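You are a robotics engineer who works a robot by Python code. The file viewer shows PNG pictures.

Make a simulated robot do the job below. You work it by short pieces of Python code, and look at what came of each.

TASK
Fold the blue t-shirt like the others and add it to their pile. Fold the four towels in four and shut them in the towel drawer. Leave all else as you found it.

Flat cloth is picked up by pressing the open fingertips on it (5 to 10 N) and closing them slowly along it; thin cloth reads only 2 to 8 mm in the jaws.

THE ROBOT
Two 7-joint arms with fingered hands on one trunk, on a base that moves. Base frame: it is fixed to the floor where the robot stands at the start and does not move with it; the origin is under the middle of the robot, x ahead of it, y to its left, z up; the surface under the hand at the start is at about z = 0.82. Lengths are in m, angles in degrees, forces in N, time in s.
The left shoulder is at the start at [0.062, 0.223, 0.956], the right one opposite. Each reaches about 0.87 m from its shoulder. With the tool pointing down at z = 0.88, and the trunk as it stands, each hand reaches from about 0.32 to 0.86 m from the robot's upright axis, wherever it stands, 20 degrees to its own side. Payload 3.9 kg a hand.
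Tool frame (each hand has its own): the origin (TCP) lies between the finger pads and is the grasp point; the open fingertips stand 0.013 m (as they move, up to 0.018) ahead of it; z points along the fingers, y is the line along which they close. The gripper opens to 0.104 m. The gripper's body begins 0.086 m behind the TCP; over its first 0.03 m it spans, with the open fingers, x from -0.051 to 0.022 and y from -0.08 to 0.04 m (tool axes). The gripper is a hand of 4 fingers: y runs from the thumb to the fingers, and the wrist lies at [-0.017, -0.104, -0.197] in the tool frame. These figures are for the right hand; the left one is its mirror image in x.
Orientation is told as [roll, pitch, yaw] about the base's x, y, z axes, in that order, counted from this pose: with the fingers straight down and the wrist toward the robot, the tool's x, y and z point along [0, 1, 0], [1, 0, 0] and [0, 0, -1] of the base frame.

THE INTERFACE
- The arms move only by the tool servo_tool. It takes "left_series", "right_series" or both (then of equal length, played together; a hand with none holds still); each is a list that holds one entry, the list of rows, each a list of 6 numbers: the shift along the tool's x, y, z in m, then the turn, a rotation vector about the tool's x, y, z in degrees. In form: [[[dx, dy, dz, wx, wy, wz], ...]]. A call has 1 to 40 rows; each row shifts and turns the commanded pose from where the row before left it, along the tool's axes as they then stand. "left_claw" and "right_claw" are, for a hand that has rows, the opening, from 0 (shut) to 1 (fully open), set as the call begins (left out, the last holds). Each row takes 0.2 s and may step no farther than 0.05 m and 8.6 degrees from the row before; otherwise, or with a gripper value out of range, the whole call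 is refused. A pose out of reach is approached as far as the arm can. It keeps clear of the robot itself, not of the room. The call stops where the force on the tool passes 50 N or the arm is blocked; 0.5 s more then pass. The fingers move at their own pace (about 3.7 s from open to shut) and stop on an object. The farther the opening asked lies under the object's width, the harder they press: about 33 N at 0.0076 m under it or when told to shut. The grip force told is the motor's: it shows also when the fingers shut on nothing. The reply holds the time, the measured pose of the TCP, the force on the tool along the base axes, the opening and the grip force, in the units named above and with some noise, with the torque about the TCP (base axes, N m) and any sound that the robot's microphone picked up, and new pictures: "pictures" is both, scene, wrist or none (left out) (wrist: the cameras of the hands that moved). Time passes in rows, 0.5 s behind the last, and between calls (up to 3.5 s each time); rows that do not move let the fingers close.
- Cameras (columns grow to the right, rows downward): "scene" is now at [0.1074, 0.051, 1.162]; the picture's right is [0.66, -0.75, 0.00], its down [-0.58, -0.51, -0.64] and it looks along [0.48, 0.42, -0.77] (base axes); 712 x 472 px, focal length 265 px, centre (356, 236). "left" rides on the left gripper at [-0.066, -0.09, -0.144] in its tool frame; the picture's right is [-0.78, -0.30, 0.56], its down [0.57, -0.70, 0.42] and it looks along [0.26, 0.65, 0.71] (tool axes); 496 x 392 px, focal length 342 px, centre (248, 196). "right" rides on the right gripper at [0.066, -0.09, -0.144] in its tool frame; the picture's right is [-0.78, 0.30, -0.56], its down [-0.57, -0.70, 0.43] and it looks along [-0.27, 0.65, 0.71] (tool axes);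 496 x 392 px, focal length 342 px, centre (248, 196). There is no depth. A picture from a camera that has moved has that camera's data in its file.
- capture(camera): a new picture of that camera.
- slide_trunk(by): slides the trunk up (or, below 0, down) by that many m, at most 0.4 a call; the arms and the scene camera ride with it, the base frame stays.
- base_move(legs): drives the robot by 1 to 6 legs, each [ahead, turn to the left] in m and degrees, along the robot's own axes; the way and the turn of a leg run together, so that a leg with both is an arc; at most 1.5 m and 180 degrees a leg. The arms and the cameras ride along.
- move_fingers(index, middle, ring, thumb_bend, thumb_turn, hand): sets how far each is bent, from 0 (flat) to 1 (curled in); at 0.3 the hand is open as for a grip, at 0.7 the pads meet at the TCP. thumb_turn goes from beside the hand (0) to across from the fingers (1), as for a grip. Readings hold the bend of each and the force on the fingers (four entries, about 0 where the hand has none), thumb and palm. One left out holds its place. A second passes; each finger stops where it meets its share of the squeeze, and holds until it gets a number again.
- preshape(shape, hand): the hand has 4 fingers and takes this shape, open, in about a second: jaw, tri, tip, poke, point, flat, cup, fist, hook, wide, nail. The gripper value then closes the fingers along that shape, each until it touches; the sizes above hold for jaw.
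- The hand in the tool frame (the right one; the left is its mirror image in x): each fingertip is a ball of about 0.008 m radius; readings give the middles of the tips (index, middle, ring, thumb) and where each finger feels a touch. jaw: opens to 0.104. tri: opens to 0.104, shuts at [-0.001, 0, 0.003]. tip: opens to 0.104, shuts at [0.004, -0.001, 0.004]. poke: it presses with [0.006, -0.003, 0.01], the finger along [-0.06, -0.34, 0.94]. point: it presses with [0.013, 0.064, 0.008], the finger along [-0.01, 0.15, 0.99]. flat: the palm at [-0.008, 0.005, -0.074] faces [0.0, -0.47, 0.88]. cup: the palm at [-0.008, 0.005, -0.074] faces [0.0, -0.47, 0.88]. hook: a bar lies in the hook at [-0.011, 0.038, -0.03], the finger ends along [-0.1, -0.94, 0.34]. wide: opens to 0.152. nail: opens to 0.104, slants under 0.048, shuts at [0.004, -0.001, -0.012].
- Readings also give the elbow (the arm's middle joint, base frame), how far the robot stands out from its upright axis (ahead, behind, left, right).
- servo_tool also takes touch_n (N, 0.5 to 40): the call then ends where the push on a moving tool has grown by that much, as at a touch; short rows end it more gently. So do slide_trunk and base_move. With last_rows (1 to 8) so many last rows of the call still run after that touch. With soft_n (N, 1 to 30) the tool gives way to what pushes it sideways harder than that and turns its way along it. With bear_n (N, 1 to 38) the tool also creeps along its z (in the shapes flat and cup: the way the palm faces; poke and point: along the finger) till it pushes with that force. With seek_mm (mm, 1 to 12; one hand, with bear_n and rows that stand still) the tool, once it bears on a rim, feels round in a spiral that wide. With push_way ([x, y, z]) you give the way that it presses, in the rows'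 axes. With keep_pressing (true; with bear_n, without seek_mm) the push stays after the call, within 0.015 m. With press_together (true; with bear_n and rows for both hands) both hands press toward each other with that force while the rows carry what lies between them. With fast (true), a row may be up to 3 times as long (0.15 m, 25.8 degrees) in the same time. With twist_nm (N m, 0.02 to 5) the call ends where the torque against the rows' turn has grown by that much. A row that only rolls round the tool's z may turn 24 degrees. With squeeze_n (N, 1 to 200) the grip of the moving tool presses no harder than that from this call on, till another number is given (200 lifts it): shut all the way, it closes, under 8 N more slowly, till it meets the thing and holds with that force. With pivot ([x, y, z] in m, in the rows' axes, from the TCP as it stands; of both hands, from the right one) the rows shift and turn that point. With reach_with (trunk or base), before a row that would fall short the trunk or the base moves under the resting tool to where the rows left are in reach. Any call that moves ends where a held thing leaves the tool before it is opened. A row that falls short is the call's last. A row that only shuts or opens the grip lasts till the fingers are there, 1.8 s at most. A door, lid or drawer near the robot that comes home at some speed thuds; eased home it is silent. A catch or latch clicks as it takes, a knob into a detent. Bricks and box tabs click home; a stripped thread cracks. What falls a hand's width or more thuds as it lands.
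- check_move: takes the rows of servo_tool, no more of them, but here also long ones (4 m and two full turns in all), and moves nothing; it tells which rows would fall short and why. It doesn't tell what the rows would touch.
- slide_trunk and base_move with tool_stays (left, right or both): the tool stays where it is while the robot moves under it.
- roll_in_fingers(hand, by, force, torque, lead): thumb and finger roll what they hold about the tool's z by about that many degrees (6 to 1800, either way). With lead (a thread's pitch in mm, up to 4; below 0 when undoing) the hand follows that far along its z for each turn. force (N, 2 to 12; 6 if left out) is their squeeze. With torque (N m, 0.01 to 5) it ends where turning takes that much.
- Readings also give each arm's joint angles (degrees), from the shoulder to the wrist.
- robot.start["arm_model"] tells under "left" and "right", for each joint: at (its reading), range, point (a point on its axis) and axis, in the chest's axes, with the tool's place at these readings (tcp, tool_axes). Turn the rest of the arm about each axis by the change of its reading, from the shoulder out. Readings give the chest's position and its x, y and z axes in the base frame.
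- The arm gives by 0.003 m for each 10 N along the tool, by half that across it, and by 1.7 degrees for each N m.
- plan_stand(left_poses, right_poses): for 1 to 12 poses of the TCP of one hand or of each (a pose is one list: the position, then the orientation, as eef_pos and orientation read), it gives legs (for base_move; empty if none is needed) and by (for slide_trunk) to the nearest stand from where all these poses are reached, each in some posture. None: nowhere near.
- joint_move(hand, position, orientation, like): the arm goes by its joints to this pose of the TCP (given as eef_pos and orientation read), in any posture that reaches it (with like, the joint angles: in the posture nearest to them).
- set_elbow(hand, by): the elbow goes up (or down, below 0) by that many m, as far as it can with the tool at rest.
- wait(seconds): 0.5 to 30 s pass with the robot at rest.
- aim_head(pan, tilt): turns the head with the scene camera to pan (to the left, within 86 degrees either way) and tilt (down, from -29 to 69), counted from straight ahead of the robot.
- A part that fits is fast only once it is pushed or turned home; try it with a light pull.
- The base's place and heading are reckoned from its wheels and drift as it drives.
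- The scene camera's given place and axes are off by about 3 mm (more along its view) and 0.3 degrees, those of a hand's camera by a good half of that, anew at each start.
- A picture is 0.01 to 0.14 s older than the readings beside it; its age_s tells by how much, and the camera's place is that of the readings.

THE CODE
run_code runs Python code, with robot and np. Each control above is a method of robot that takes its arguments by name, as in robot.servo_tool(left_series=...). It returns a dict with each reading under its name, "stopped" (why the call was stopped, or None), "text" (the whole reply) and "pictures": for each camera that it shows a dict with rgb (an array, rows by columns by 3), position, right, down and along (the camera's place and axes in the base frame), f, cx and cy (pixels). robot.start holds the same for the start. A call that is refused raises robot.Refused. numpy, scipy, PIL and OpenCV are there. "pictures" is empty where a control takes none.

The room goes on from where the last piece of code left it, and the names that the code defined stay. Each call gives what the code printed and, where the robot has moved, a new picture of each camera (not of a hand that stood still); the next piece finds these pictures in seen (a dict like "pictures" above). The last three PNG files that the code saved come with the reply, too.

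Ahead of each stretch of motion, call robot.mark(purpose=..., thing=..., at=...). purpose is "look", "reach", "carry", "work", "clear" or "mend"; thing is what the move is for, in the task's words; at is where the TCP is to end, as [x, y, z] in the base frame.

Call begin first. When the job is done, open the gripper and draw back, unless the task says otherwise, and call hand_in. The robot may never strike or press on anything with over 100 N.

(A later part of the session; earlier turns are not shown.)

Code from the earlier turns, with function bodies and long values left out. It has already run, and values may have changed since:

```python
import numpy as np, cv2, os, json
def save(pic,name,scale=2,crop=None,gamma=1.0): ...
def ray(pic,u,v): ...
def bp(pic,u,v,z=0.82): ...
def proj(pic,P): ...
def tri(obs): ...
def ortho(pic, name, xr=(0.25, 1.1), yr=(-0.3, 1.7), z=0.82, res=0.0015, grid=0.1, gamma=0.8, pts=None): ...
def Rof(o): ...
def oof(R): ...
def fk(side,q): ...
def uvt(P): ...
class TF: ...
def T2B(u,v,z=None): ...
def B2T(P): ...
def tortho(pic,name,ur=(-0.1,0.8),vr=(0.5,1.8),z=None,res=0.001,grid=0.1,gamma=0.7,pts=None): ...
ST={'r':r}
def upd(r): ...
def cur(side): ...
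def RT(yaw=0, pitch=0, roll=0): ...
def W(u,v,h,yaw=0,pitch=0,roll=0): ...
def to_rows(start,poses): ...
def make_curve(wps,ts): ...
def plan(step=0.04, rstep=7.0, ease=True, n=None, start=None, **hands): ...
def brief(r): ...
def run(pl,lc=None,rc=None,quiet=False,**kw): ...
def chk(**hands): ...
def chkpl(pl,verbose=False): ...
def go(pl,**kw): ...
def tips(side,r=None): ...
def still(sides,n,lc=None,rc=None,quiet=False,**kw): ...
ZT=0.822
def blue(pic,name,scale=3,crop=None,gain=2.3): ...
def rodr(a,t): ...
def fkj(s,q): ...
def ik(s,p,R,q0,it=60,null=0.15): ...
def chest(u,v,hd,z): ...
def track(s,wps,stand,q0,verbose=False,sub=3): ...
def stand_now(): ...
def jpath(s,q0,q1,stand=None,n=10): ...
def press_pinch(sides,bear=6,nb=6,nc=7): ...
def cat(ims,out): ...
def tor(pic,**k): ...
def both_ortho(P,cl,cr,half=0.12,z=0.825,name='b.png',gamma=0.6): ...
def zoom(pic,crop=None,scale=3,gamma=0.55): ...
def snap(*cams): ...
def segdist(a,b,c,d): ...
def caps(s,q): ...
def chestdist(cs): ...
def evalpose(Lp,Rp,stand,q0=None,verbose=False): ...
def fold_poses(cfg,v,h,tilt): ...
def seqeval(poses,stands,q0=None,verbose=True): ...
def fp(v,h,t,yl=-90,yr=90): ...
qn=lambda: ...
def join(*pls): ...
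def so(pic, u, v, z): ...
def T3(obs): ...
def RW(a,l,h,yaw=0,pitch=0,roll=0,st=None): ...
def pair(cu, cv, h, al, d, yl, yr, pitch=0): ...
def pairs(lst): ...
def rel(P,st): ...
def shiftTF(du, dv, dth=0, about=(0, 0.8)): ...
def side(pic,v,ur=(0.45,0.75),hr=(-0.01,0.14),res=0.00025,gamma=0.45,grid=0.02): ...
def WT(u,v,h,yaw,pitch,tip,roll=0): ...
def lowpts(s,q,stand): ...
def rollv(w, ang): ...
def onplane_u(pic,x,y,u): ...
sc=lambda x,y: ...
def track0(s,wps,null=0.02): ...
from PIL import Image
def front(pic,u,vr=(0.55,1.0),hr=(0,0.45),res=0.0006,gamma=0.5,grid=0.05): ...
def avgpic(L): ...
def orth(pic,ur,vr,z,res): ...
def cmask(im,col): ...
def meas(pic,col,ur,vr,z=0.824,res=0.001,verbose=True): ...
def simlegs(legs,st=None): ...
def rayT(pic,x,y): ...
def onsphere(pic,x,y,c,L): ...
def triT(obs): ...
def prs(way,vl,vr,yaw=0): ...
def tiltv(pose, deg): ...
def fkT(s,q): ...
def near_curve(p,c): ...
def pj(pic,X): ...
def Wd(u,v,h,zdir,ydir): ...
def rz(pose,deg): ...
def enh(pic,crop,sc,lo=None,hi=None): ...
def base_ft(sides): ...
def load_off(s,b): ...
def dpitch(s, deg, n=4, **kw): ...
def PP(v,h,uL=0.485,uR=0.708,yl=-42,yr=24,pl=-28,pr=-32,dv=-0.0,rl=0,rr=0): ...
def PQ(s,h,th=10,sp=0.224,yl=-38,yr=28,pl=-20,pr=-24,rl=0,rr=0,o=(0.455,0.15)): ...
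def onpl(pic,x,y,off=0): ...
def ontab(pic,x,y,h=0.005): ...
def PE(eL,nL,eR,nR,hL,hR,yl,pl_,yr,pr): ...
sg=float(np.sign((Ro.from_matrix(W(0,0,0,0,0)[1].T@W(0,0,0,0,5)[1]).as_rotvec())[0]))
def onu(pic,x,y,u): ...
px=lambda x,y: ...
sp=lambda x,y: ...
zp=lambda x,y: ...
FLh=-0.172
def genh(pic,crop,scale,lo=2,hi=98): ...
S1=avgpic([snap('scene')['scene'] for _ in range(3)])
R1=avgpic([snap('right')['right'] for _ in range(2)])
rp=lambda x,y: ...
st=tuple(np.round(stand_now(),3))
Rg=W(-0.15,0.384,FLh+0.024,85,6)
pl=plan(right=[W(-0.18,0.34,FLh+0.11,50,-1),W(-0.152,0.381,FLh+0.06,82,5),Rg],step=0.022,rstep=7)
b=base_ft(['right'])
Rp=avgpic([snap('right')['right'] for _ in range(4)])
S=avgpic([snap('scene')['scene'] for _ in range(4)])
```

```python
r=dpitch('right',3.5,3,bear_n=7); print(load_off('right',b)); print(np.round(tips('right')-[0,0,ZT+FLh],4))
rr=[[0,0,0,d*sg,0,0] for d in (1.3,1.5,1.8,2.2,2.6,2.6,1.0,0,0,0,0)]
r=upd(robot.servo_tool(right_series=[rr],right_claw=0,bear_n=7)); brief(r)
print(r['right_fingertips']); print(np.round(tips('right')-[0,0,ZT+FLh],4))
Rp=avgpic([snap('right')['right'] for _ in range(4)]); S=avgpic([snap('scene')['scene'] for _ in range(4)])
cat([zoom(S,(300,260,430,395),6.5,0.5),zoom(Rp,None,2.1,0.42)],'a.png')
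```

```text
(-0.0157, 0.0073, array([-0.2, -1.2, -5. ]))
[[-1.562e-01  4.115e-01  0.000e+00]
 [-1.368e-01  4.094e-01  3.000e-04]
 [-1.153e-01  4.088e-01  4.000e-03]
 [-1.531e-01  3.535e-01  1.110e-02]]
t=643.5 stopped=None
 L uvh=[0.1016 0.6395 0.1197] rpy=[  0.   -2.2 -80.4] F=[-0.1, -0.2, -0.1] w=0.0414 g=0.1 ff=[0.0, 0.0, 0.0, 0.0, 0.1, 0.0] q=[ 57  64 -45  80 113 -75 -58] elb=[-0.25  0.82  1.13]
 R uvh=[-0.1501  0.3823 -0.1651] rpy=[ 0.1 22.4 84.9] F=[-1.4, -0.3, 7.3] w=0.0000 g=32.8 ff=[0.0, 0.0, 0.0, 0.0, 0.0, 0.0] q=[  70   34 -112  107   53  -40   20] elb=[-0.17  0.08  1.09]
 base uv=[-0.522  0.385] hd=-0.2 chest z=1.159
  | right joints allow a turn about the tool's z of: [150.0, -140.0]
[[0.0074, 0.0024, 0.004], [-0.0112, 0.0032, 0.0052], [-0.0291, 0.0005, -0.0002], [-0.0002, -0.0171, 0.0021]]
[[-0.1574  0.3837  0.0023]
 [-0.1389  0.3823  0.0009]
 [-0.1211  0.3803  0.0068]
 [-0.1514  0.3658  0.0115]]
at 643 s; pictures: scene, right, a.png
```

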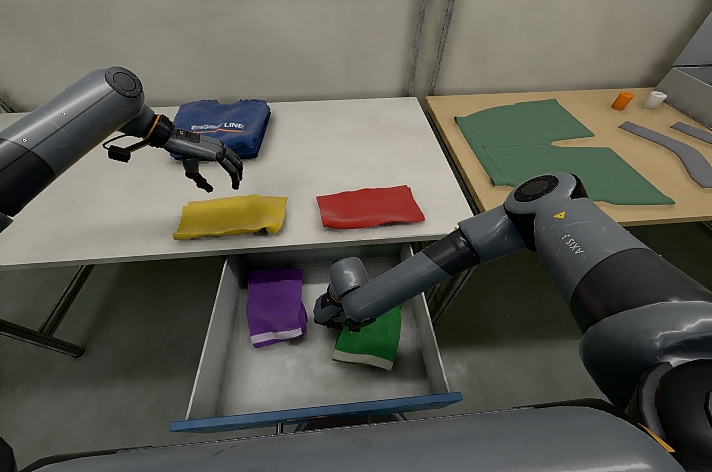

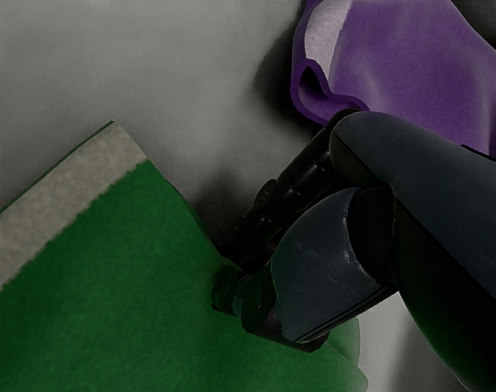

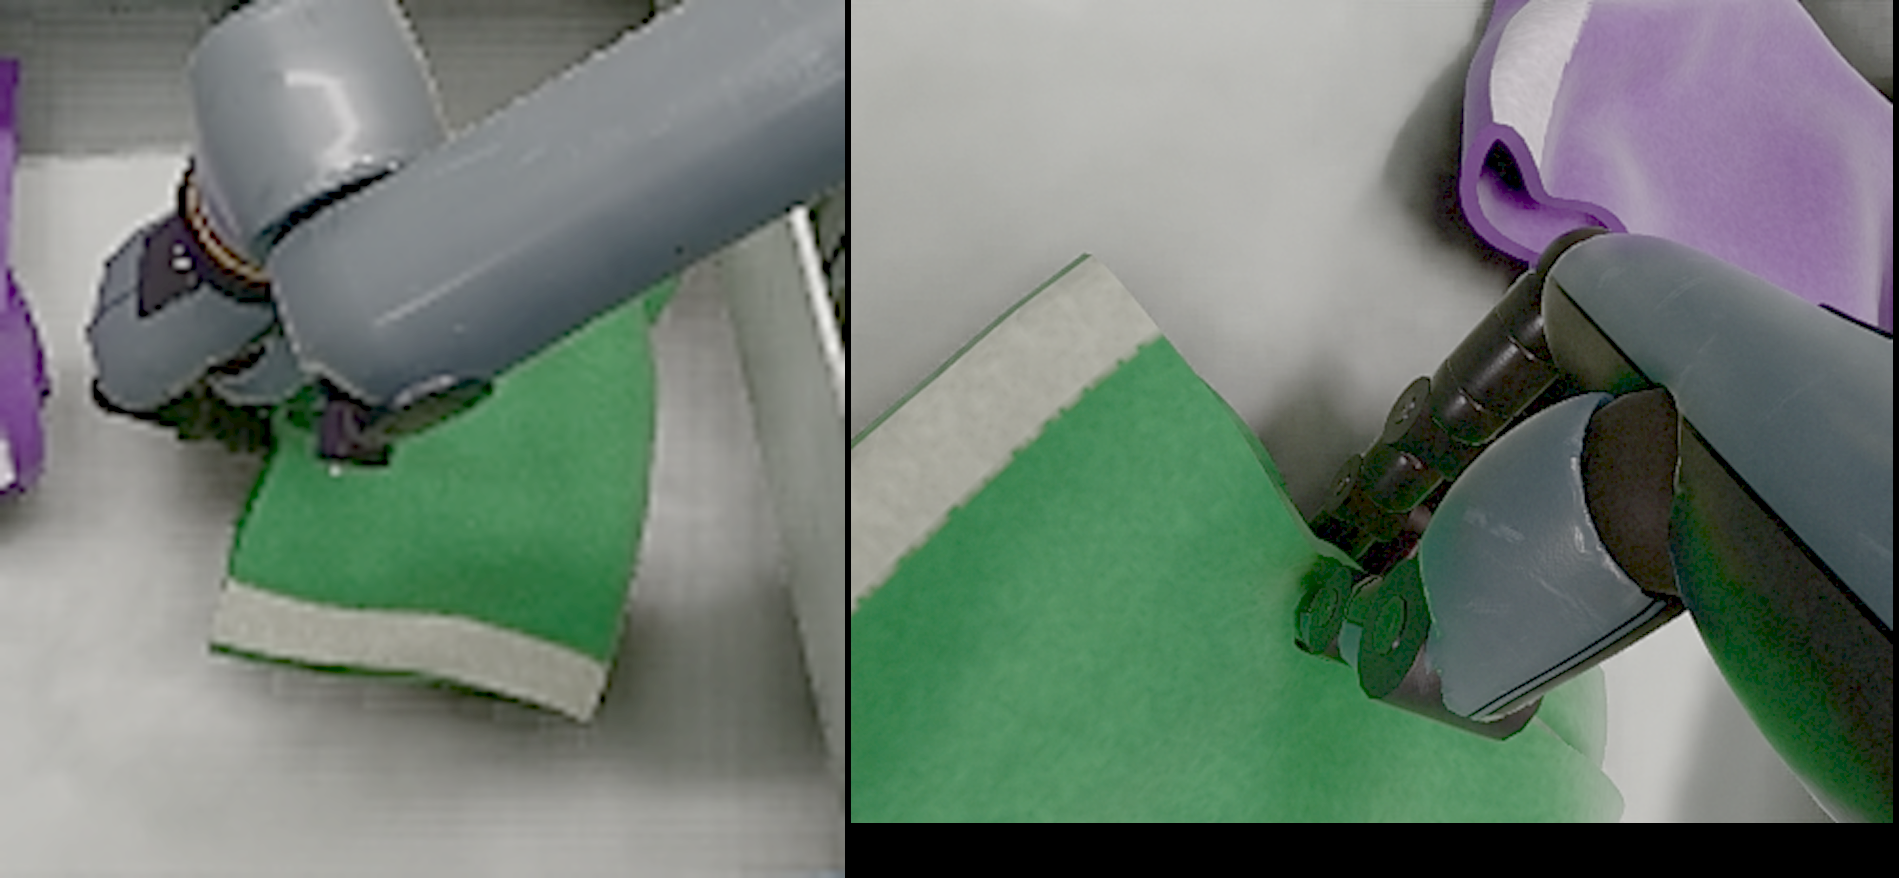

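```python
pl=plan(right=[W(-0.15,0.368,FLh+0.06,85,12),W(-0.15,0.325,FLh+0.115,85,-2),W(-0.15,0.275,FLh+0.14,85,-14)],step=0.016,rstep=5)
r=go(pl)
print(r['right_fingertips'])
Rp=avgpic([snap('right')['right'] for _ in range(4)]); S=avgpic([snap('scene')['scene'] for _ in range(6)])
cat([zoom(S,(300,260,430,395),6.5,0.5),zoom(Rp,None,2.1,0.42)],'a.png')
```

```text
t=647.4 stopped=None
 L uvh=[0.1019 0.6395 0.1194] rpy=[  0.   -2.2 -80.4] F=[-0.2, -0.3, 0.0] w=0.0414 g=0.0 ff=[0.1, 0.0, 0.1, 0.0, 0.0, 0.1] q=[ 57  64 -45  80 113 -75 -58] elb=[-0.25  0.82  1.13]
 R uvh=[-0.1502  0.2747 -0.0354] rpy=[  0.1 -13.9  85. ] F=[-1.0, -0.5, -0.7] w=0.0000 g=32.8 ff=[0.1, 0.1, 0.0, 0.1, 0.1, 0.0] q=[  93   73 -142  130   53   15    3] elb=[-0.25 -0.05  1.24]
 base uv=[-0.522  0.385] hd=-0.2 chest z=1.159
  | right joints allow a turn about the tool's z of: [0.0, -200.0]
[[0.0068, 0.0026, 0.0038], [-0.0109, 0.0057, 0.0057], [-0.0291, 0.0005, -0.0002], [0.0014, -0.0139, 0.0024]]
at 648 s; pictures: scene, right, a.png
```

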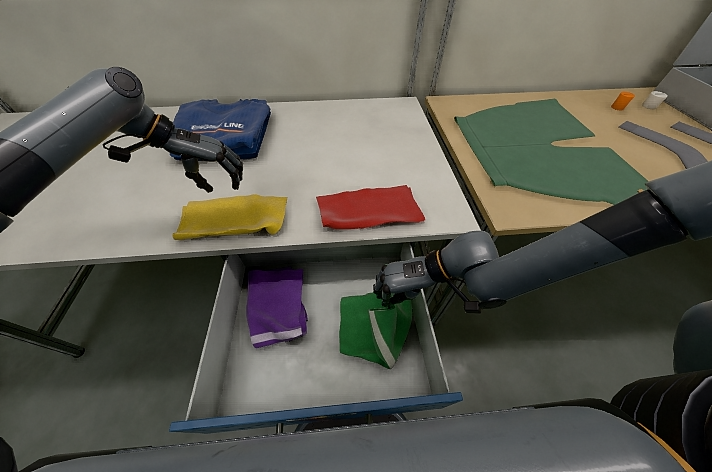

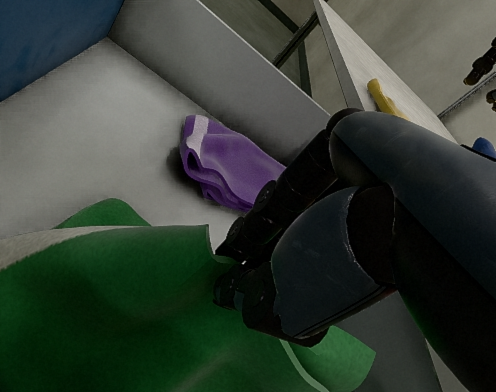

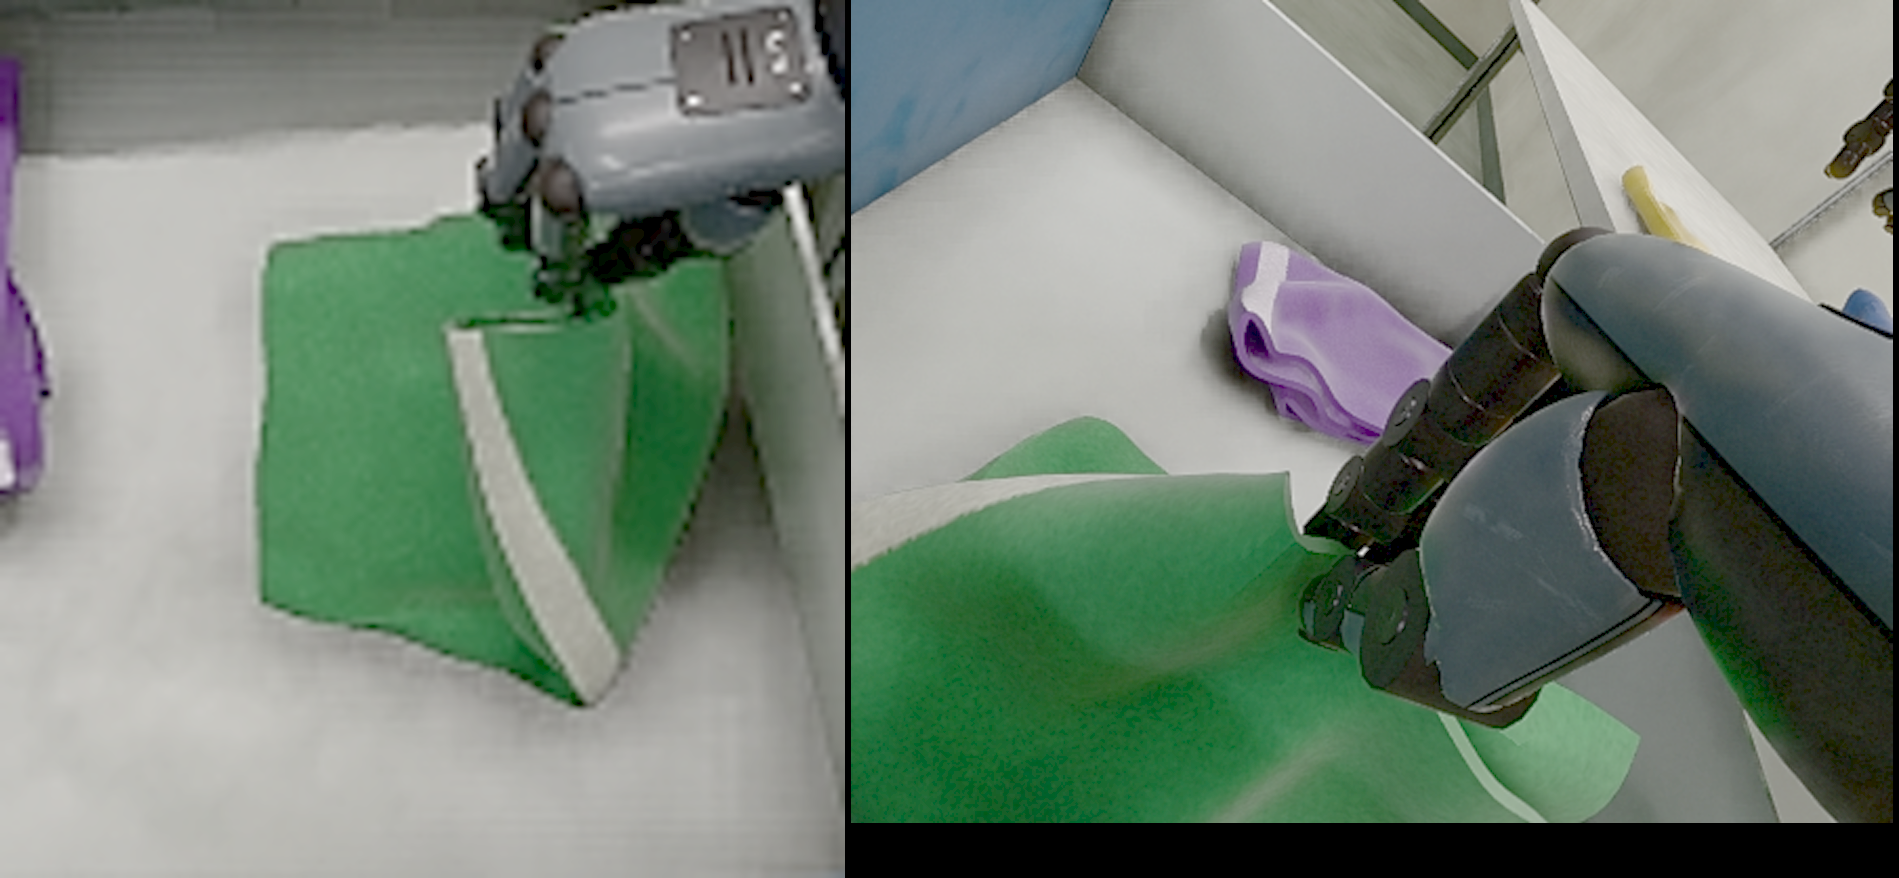

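```python
Rs=[W(-0.148,0.30,FLh+0.20,86,-8),W(-0.138,0.37,FLh+0.27,88,-2),W(-0.13,0.44,FLh+0.31,90,0)]
st=tuple(np.round(stand_now(),3))
tail=[W(-0.13,0.39,FLh+0.265,90,-8),W(-0.13,0.31,FLh+0.2,90,-12),W(-0.13,0.24,FLh+0.135,90,-12),W(-0.13,0.31,FLh+0.1,90,5),W(-0.13,0.40,FLh+0.03,90,20)]
seqeval([(cur('left'),w) for w in Rs+tail],[st]*8,q0=qn())
pl=plan(right=Rs,step=0.02,rstep=5); pt=plan(right=tail,step=0.025,start={'right':Rs[-1]})
print(len(pl['right']),len(pt['right']),chkpl(join(pl,pt)))
```

```text
(np.float64(-0.524), np.float64(0.384), np.float64(-0.153), np.float64(1.159)) err 0.000 mg 18 chest 0.106 arms 0.327 {'left': [56, 64, -44, 80, 112, -76, -58], 'right': [91, 79, -129, 126, -20, 15, 80]}
(np.float64(-0.524), np.float64(0.384), np.float64(-0.153), np.float64(1.159)) err 0.000 mg 23 chest 0.099 arms 0.283 {'left': [55, 63, -43, 80, 111, -76, -58], 'right': [97, 70, -111, 121, -53, 26, 131]}
(np.float64(-0.524), np.float64(0.384), np.float64(-0.153), np.float64(1.159)) err 0.000 mg 30 chest 0.084 arms 0.227 {'left': [55, 63, -42, 80, 111, -77, -58], 'right': [106, 57, -108, 114, -50, 29, 140]}
(np.float64(-0.524), np.float64(0.384), np.float64(-0.153), np.float64(1.159)) err 0.000 mg 26 chest 0.101 arms 0.263 {'left': [54, 62, -41, 80, 110, -77, -58], 'right': [88, 68, -104, 118, -48, 25, 121]}
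(np.float64(-0.524), np.float64(0.384), np.float64(-0.153), np.float64(1.159)) err 0.000 mg 28 chest 0.105 arms 0.331 {'left': [54, 62, -40, 80, 110, -77, -57], 'right': [60, 78, -91, 116, -43, 30, 97]}
(np.float64(-0.524), np.float64(0.384), np.float64(-0.153), np.float64(1.159)) err 0.000 mg 35 chest 0.105 arms 0.332 {'left': [53, 62, -40, 80, 109, -78, -57], 'right': [45, 81, -85, 109, -37, 34, 78]}
(np.float64(-0.524), np.float64(0.384), np.float64(-0.153), np.float64(1.159)) err 0.000 mg 37 chest 0.103 arms 0.330 {'left': [53, 61, -39, 80, 109, -78, -57], 'right': [66, 63, -100, 105, -74, 29, 126]}
(np.float64(-0.524), np.float64(0.384), np.float64(-0.153), np.float64(1.159)) err 0.000 mg 19 chest 0.072 arms 0.269 {'left': [53, 61, -38, 80, 108, -78, -57], 'right': [54, 33, -81, 86, -110, 54, 153]}
15 21 True
at 648 s; pictures: scene
```

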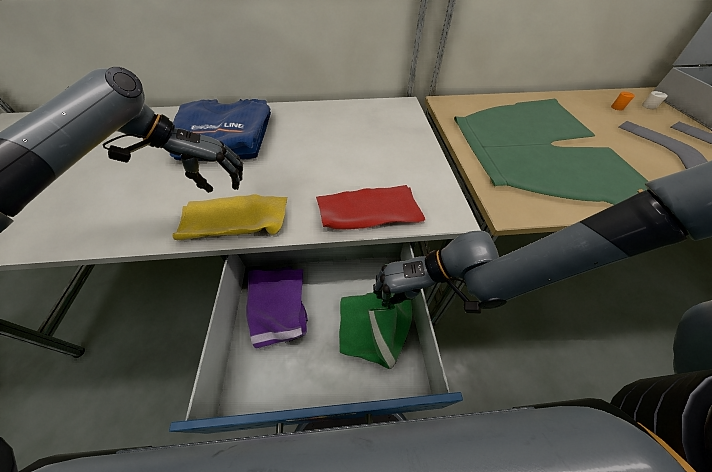

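```python
r=go(pl)
print(r['right_fingertips'])
Rp=avgpic([snap('right')['right'] for _ in range(2)]); S=avgpic([snap('scene')['scene'] for _ in range(3)]); Lp=snap('left')['left']
cat([zoom(S,(260,200,410,380),5,0.5),zoom(Rp,None,2.1,0.45)],'a.png')
Image.fromarray(zoom(Lp,None,2,0.5)).save('b.png')
```

```text
t=652.2 stopped=None
 L uvh=[0.102  0.6396 0.1193] rpy=[  0.   -2.2 -80.4] F=[-0.2, -0.4, -0.1] w=0.0414 g=0.1 ff=[0.1, 0.1, 0.0, 0.0, 0.1, 0.0] q=[ 57  64 -45  80 113 -75 -58] elb=[-0.25  0.82  1.13]
 R uvh=[-0.1306  0.439   0.1383] rpy=[-0.4 -0.2 89.7] F=[-1.0, -0.4, -1.4] w=0.0000 g=32.9 ff=[0.1, 0.0, 0.0, 0.0, 0.0, 0.0] q=[ 138   44 -140  130   43   13   62] elb=[-0.24  0.12  1.4 ]
 base uv=[-0.522  0.385] hd=-0.2 chest z=1.160
  | right joints allow a turn about the tool's z of: [160.0, -110.0]
[[0.0068, 0.0026, 0.0038], [-0.011, 0.0043, 0.0064], [-0.0291, 0.0005, -0.0002], [0.0005, -0.015, 0.0017]]
at 652 s; pictures: scene, right, a.png, b.png
```

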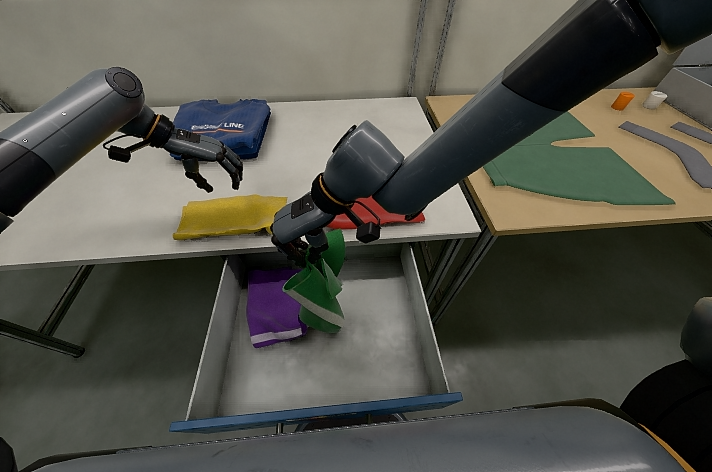

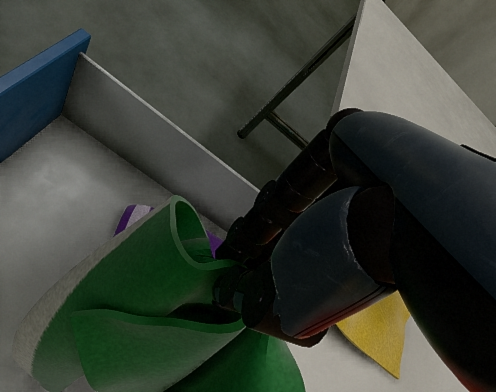

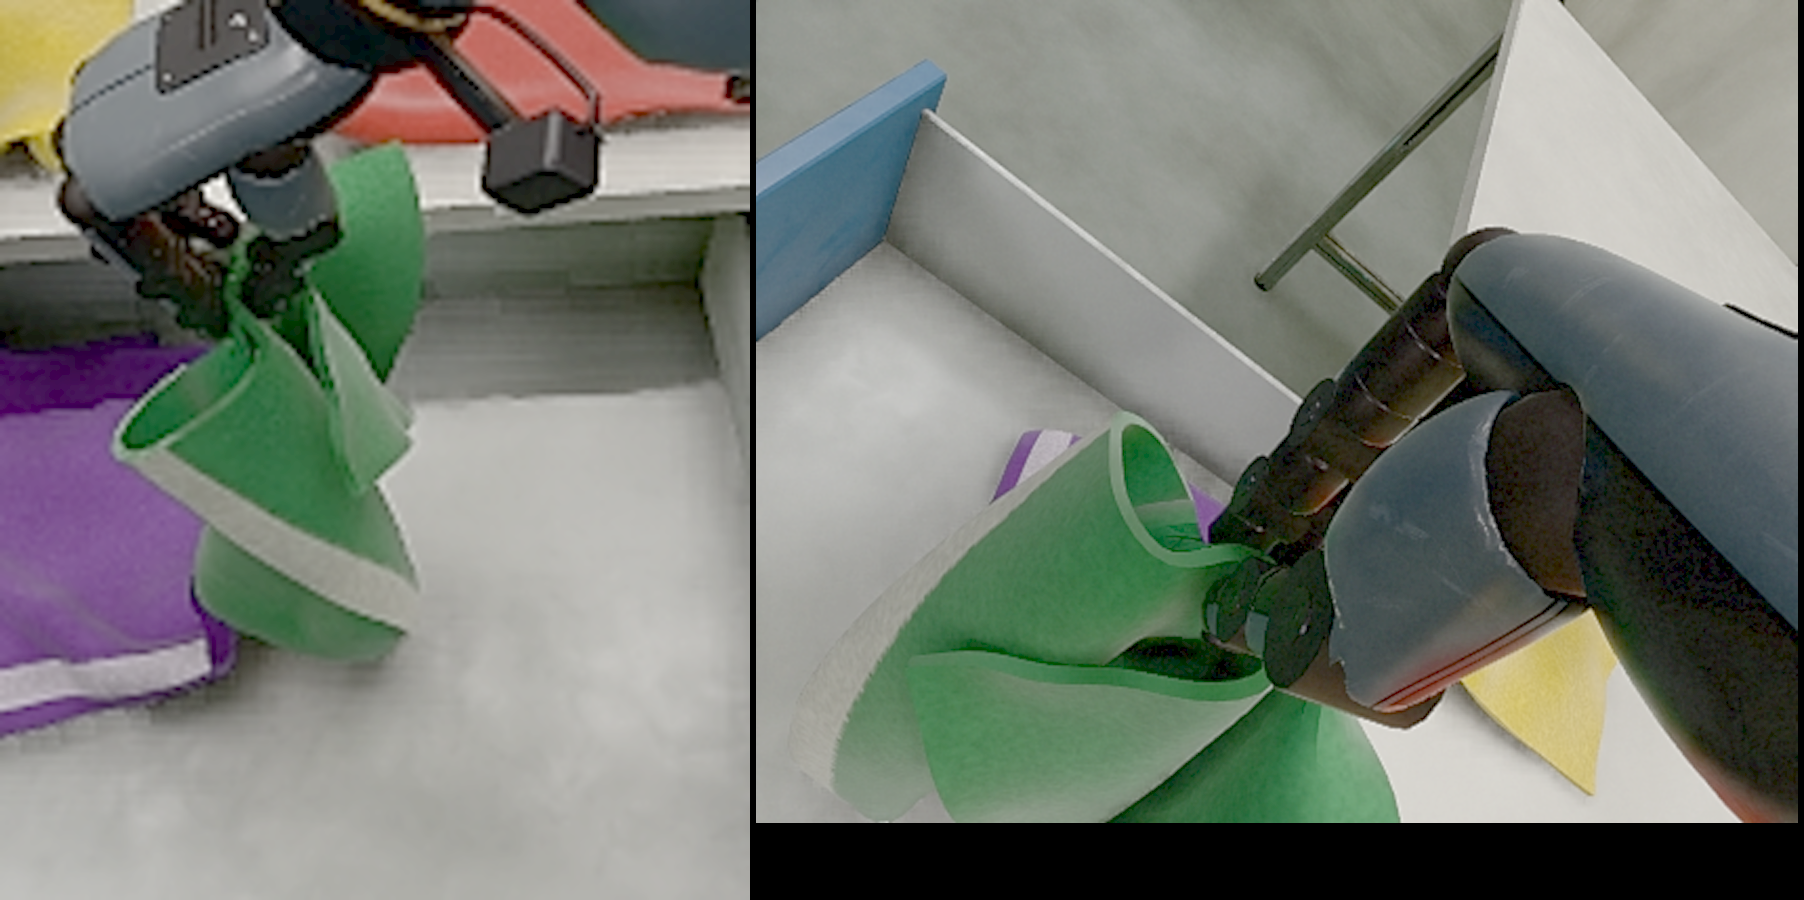

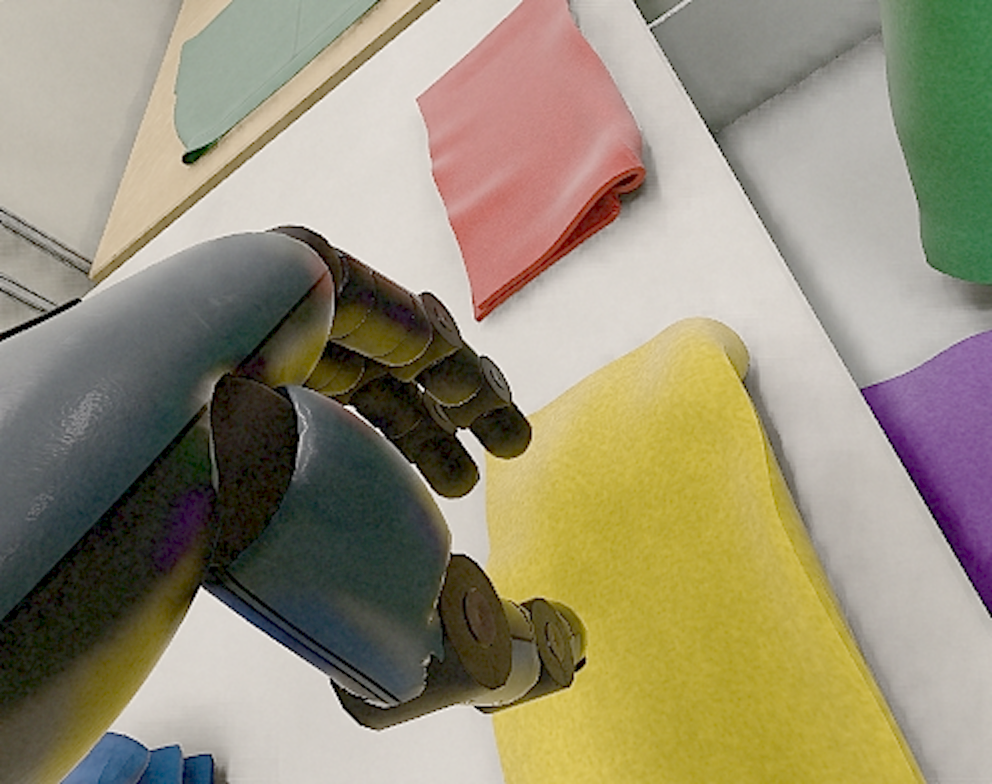

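```python
Rs=[W(-0.135,0.35,FLh+0.315,90,2),W(-0.138,0.275,FLh+0.305,90,10),W(-0.138,0.295,FLh+0.272,90,22),W(-0.138,0.36,FLh+0.218,90,32),W(-0.138,0.45,FLh+0.145,90,36)]
tail=[W(-0.138,0.525,FLh+0.085,90,30),W(-0.138,0.565,FLh+0.05,90,20)]
seqeval([(cur('left'),w) for w in Rs+tail],[st]*7,q0=qn())
pl=plan(right=Rs,step=0.02,rstep=5); pt=plan(right=tail,step=0.025,start={'right':Rs[-1]})
print(len(pl['right']),len(pt['right']),chkpl(join(pl,pt)))
```

```text
(np.float64(-0.524), np.float64(0.384), np.float64(-0.153), np.float64(1.159)) err 0.000 mg 22 chest 0.098 arms 0.296 {'left': [56, 64, -44, 80, 112, -76, -58], 'right': [104, 74, -110, 122, -50, 36, 131]}
(np.float64(-0.524), np.float64(0.384), np.float64(-0.153), np.float64(1.159)) err 0.000 mg 21 chest 0.105 arms 0.328 {'left': [55, 63, -43, 80, 111, -76, -58], 'right': [90, 84, -95, 123, -63, 51, 134]}
(np.float64(-0.524), np.float64(0.384), np.float64(-0.153), np.float64(1.159)) err 0.000 mg 22 chest 0.099 arms 0.316 {'left': [55, 63, -42, 80, 111, -77, -58], 'right': [94, 70, -98, 118, -75, 56, 150]}
(np.float64(-0.524), np.float64(0.384), np.float64(-0.153), np.float64(1.159)) err 0.000 mg 7 chest 0.078 arms 0.255 {'left': [54, 62, -41, 80, 110, -77, -58], 'right': [96, 45, -101, 106, -82, 59, 165]}
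(np.float64(-0.524), np.float64(0.384), np.float64(-0.153), np.float64(1.159)) err 0.000 mg 3 chest 0.053 arms 0.199 {'left': [54, 62, -40, 80, 110, -77, -57], 'right': [92, 20, -103, 84, -83, 60, 169]}
(np.float64(-0.524), np.float64(0.384), np.float64(-0.153), np.float64(1.159)) err 0.000 mg 6 chest 0.036 arms 0.173 {'left': [53, 62, -40, 80, 109, -78, -57], 'right': [84, 6, -102, 67, -85, 54, 166]}
(np.float64(-0.524), np.float64(0.384), np.float64(-0.153), np.float64(1.159)) err 0.000 mg 11 chest 0.032 arms 0.174 {'left': [53, 61, -39, 80, 109, -78, -57], 'right': [70, 5, -91, 62, -98, 51, 161]}
23 8 True
at 654 s; pictures: scene
```

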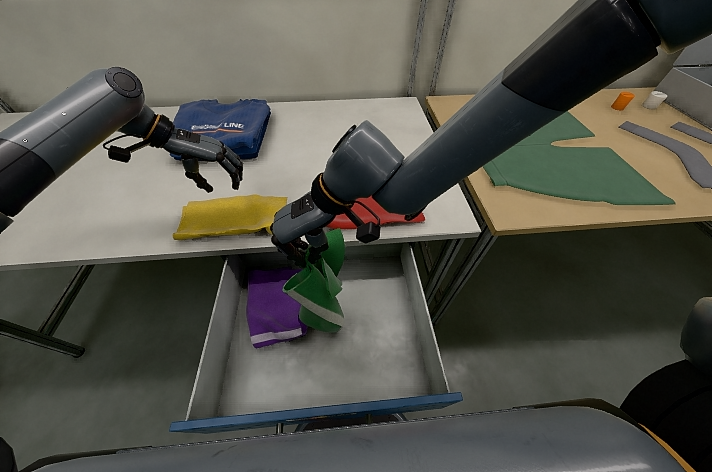

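```python
import inspect
P=snap()
brief(ST['r'])
cat([zoom(P['scene'],None,2,0.7)],'a.png')
cat([zoom(P['right'],None,1.6,0.7),zoom(P['left'],None,1.6,0.7)],'b.png')
for i,p in enumerate(pl['right']):
    q=B2T(p[0]);print(i,np.round([q[0],q[1],q[2]-ZT],3))
print(pt)
```

```text
t=652.2 stopped=None
 L uvh=[0.102  0.6396 0.1193] rpy=[  0.   -2.2 -80.4] F=[-0.2, -0.4, -0.1] w=0.0414 g=0.1 ff=[0.1, 0.1, 0.0, 0.0, 0.1, 0.0] q=[ 57  64 -45  80 113 -75 -58] elb=[-0.25  0.82  1.13]
 R uvh=[-0.1306  0.439   0.1383] rpy=[-0.4 -0.2 89.7] F=[-1.0, -0.4, -1.4] w=0.0000 g=32.9 ff=[0.1, 0.0, 0.0, 0.0, 0.0, 0.0] q=[ 138   44 -140  130   43   13   62] elb=[-0.24  0.12  1.4 ]
 base uv=[-0.522  0.385] hd=-0.2 chest z=1.160
  | right joints allow a turn about the tool's z of: [160.0, -110.0]
0 [-0.131  0.431  0.139]
1 [-0.132  0.416  0.141]
2 [-0.133  0.396  0.142]
3 [-0.134  0.377  0.143]
4 [-0.135  0.358  0.143]
5 [-0.136  0.337  0.143]
6 [-0.137  0.312  0.141]
7 [-0.137  0.289  0.138]
8 [-0.138  0.276  0.134]
9 [-0.138  0.277  0.127]
10 [-0.138  0.286  0.112]
11 [-0.138  0.297  0.098]
12 [-0.138  0.309  0.085]
13 [-0.138  0.325  0.073]
14 [-0.138  0.341  0.061]
15 [-0.138  0.357  0.048]
16 [-0.138  0.372  0.036]
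17 [-0.138  0.387  0.024]
18 [-0.138  0.402  0.012]
19 [-0.138  0.417 -0.   ]
20 [-0.138  0.432 -0.012]
21 [-0.138  0.444 -0.022]
22 [-0.138  0.45  -0.027]
{'right': [(array([0.26187941, 0.4970539 , 0.78935388]), array([[-9.98580921e-01, -4.34006124e-02,  3.08630939e-02],
       [-5.32554572e-02,  8.13794976e-01, -5.78706828e-01],
       [-1.90819582e-17, -5.79529226e-01, -8.14951457e-01]])), (array([0.26109332, 0.5117937 , 0.77793172]), array([[-9.98580921e-01, -4.40192049e-02,  2.99742108e-02],
       [-5.32554572e-02,  8.25394064e-01, -5.62039585e-01],
       [-1.56125113e-17, -5.62838297e-01, -8.26567028e-01]])), (array([0.26012075, 0.53003023, 0.76343033]), array([[-9.98580921e-01, -4.47668194e-02,  2.88457207e-02],
       [-5.32554572e-02,  8.39412411e-01, -5.40879524e-01],
       [-2.08166817e-17, -5.41648166e-01, -8.40605296e-01]])), (array([0.25915831, 0.54807654, 0.7487086 ]), array([[-9.98580921e-01, -4.54855102e-02,  2.76985935e-02],
       [-5.32554572e-02,  8.52888419e-01, -5.19370004e-01],
       [-2.42861287e-17, -5.20108079e-01, -8.54100455e-01]])), (array([0.25820497, 0.56595243, 0.73379599]), array([[-9.98580921e-01, -4.62833036e-02,  2.63438707e-02],
       [-5.32554572e-02,  8.67847662e-01, -4.93967906e-01],
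       [-1.90819582e-17, -4.94669882e-01, -8.69080956e-01]])), (array([0.25726391, 0.58359809, 0.71860344]), array([[-9.98580921e-01, -4.81622004e-02,  2.27276522e-02],
       [-5.32554572e-02,  9.03078426e-01, -4.26161018e-01],
       [-3.46944695e-18, -4.26766634e-01, -9.04361786e-01]])), (array([0.2565203 , 0.59754144, 0.70623682]), array([[-9.98580921e-01, -4.94627379e-02,  1.97378134e-02],
       [-5.32554572e-02,  9.27464508e-01, -3.70099235e-01],
       [ 1.56125113e-17, -3.70625181e-01, -9.28782523e-01]])), (array([0.25615095, 0.60446704, 0.7       ]), array([[-9.98580921e-01, -5.00437601e-02,  1.82144391e-02],
       [-5.32554572e-02,  9.38359123e-01, -3.41534790e-01],
       [ 2.42861287e-17, -3.42020143e-01, -9.39692621e-01]]))]}
at 654 s; pictures: a.png, b.png
```

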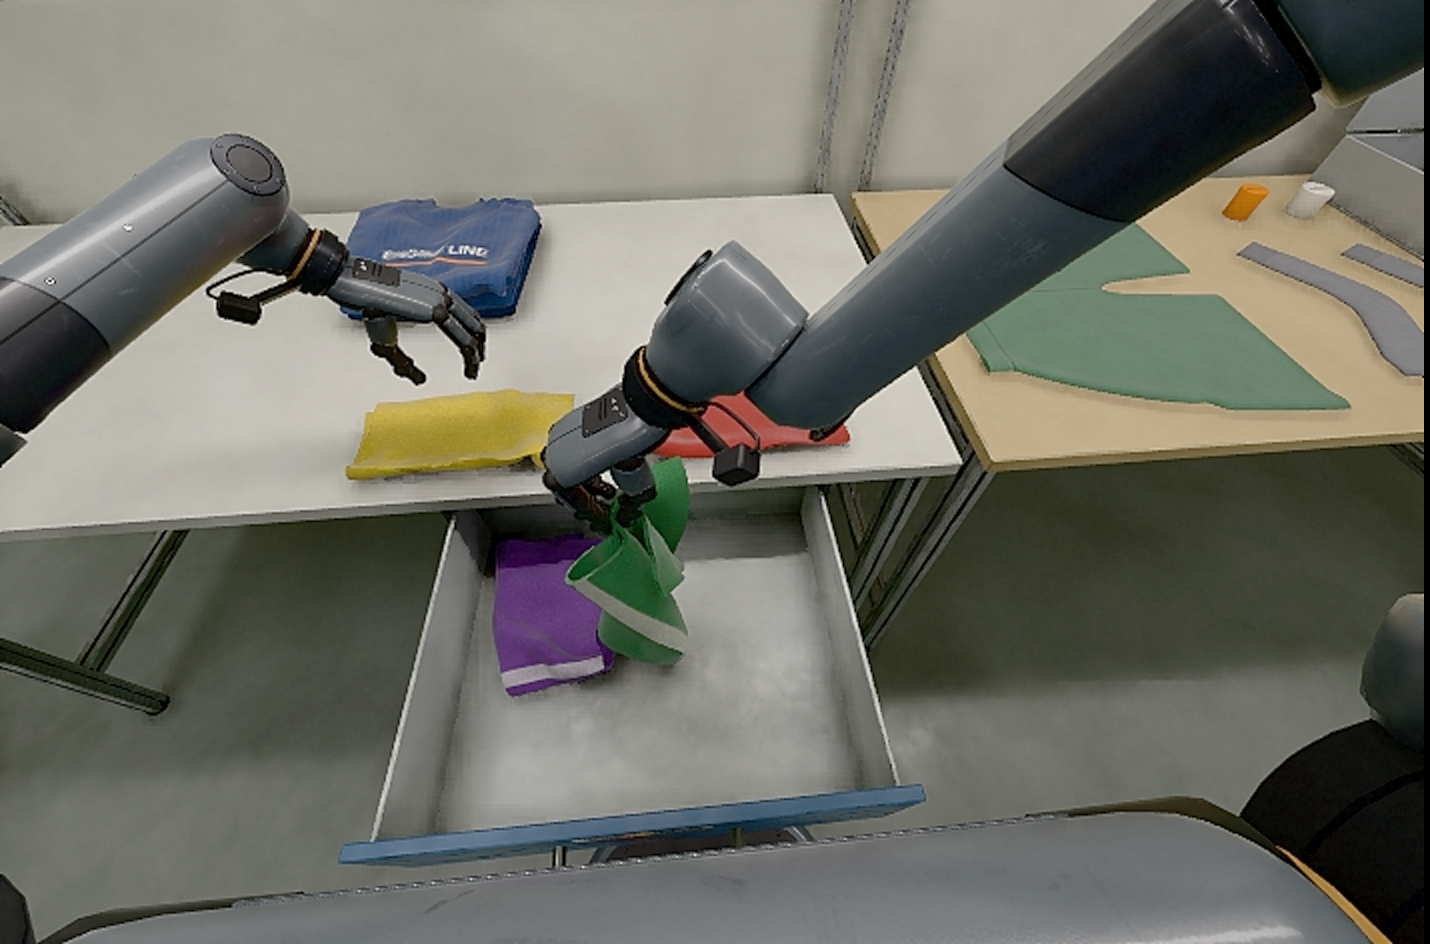

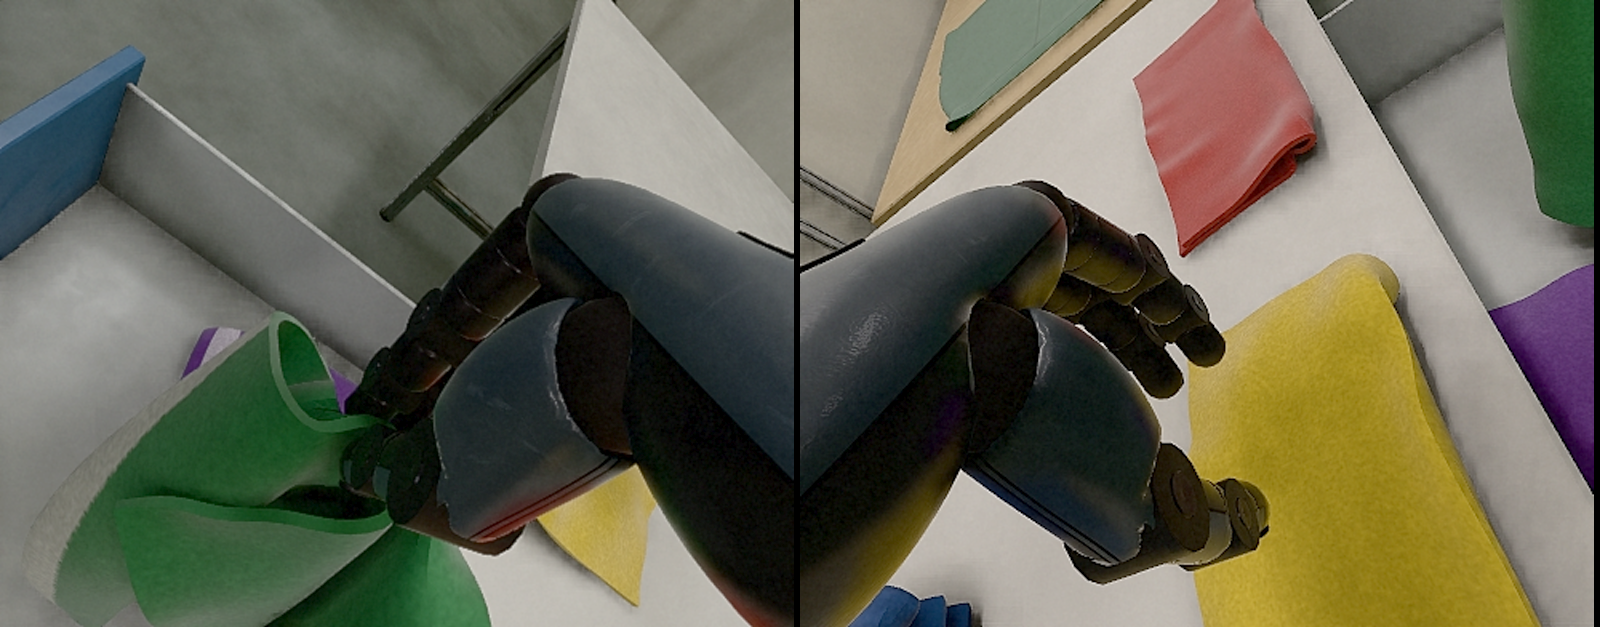

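```python
robot.mark(purpose='mend',thing='green towel',at=list(map(float,pt['right'][-1][0])))
r=go(pl)
P=snap('scene','right','left')
cat([zoom(P['scene'],(190,200,470,430),4,0.7)],'a.png')
cat([zoom(P['right'],None,1.6,0.7),zoom(P['left'],None,1.6,0.7)],'b.png')
```

```text
t=658.7 stopped=None
 L uvh=[0.1022 0.6399 0.1192] rpy=[  0.   -2.2 -80.4] F=[-0.4, -0.5, 0.3] w=0.0414 g=0.1 ff=[0.0, 0.0, 0.1, 0.1, 0.0, 0.1] q=[ 57  64 -45  80 113 -75 -58] elb=[-0.25  0.82  1.13]
 R uvh=[-0.1391  0.4503 -0.0282] rpy=[ 0.6 36.1 90.4] F=[-0.7, -0.4, -0.8] w=0.0000 g=33.2 ff=[0.1, 0.0, 0.0, 0.0, 0.1, 0.0] q=[ 118    9 -131   87  -41   35  154] elb=[-0.18  0.27  1.28]
 base uv=[-0.522  0.385] hd=-0.2 chest z=1.158
  | right joints allow a turn about the tool's z of: [0.0, -80.0]
at 659 s; pictures: scene, right, a.png, b.png
```

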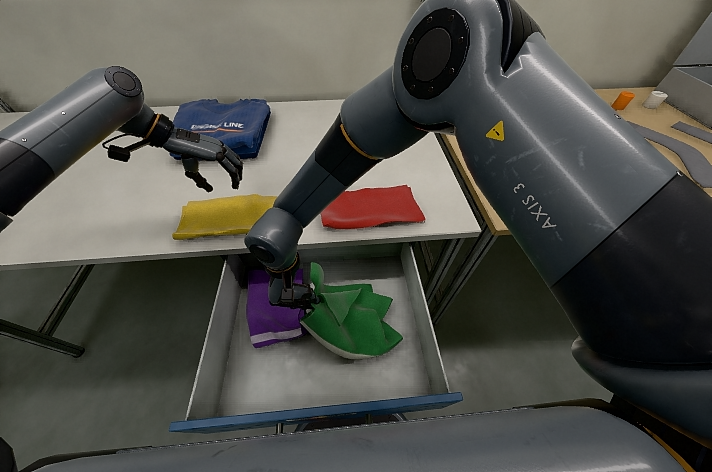

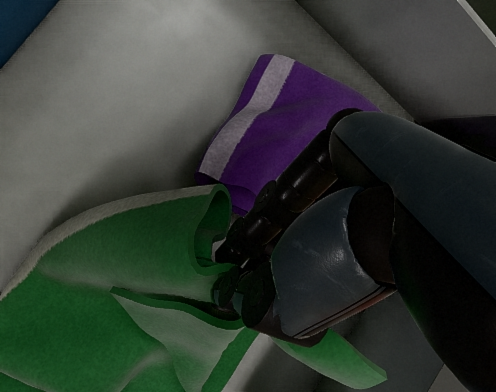

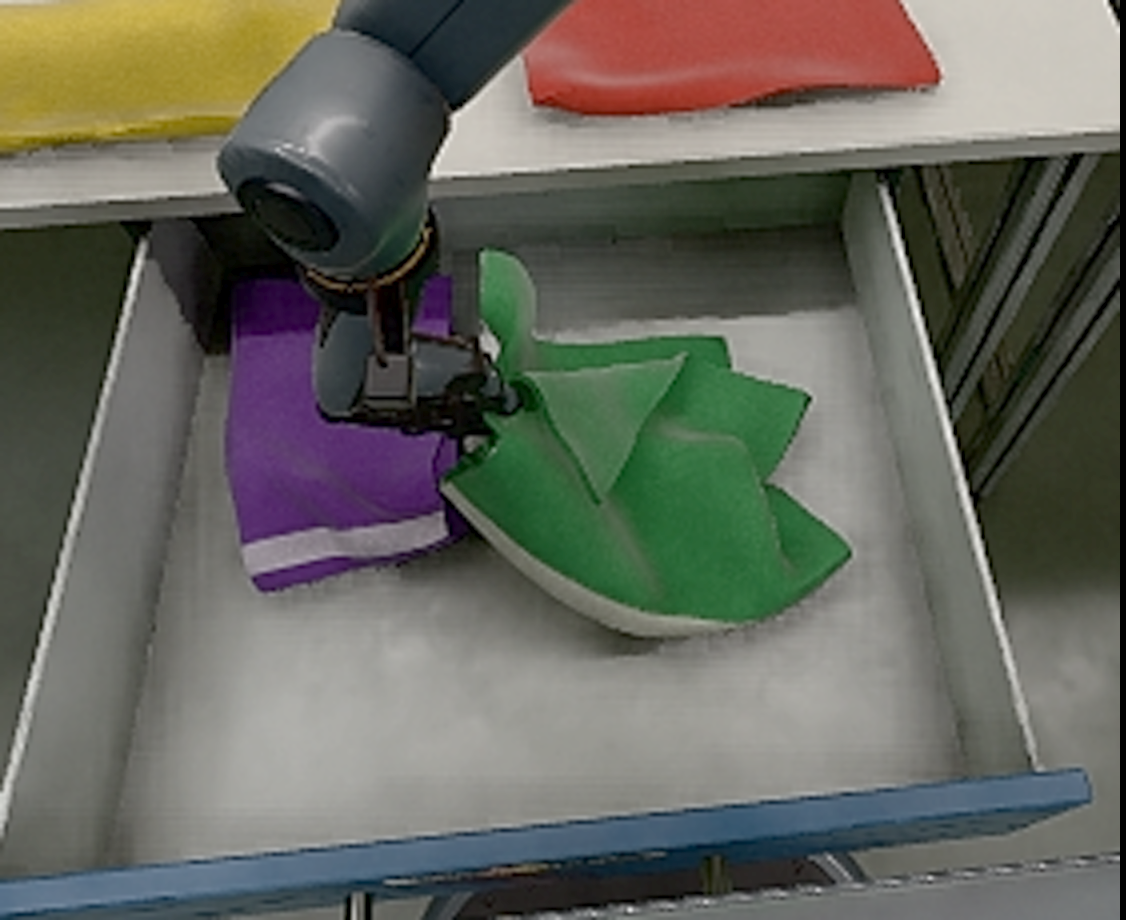

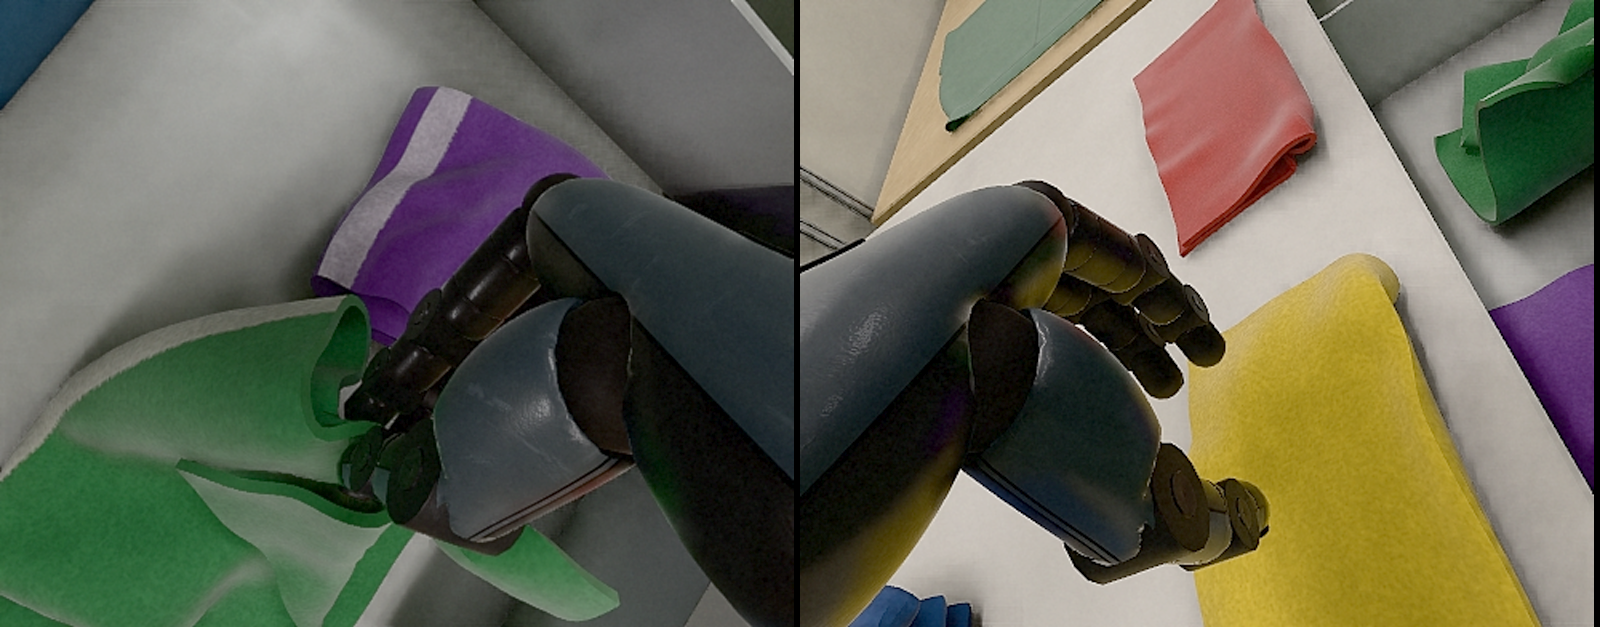

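```python
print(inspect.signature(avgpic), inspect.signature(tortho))
S=avgpic('scene',8); Lp=avgpic('left',8); Rp=avgpic('right',8)
cat([zoom(S,(280,250,420,380),8,0.7)],'a.png')
cat([zoom(Lp,(380,0,496,160),6,0.6),zoom(Rp,(0,150,400,392),2.5,0.6)],'b.png')
cat([tor(S,ur=(-0.35,0.06),vr=(0.18,0.69),z=ZT-0.172,res=0.0006,gamma=0.7)],'c.png')
```

```text
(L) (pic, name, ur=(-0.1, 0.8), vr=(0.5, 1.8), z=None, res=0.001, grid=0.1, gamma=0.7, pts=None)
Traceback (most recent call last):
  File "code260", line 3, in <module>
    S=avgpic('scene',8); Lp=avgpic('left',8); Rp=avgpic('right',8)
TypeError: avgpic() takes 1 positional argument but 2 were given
at 659 s; pictures: none, as the robot has not moved
```

```python
def av(c,n=8): return avgpic([snap(c)[c] for _ in range(n)])
S=av('scene'); Lp=av('left'); Rp=av('right')
cat([zoom(S,(280,250,420,380),8,0.7)],'a.png')
cat([zoom(Lp,(380,0,496,160),6,0.6),zoom(Rp,(0,150,400,392),2.5,0.6)],'b.png')
cat([tor(S,ur=(-0.35,0.06),vr=(0.18,0.69),z=ZT-0.172,res=0.0006,gamma=0.7)],'c.png')
```

```text
at 659 s; pictures: a.png, b.png, c.png
```

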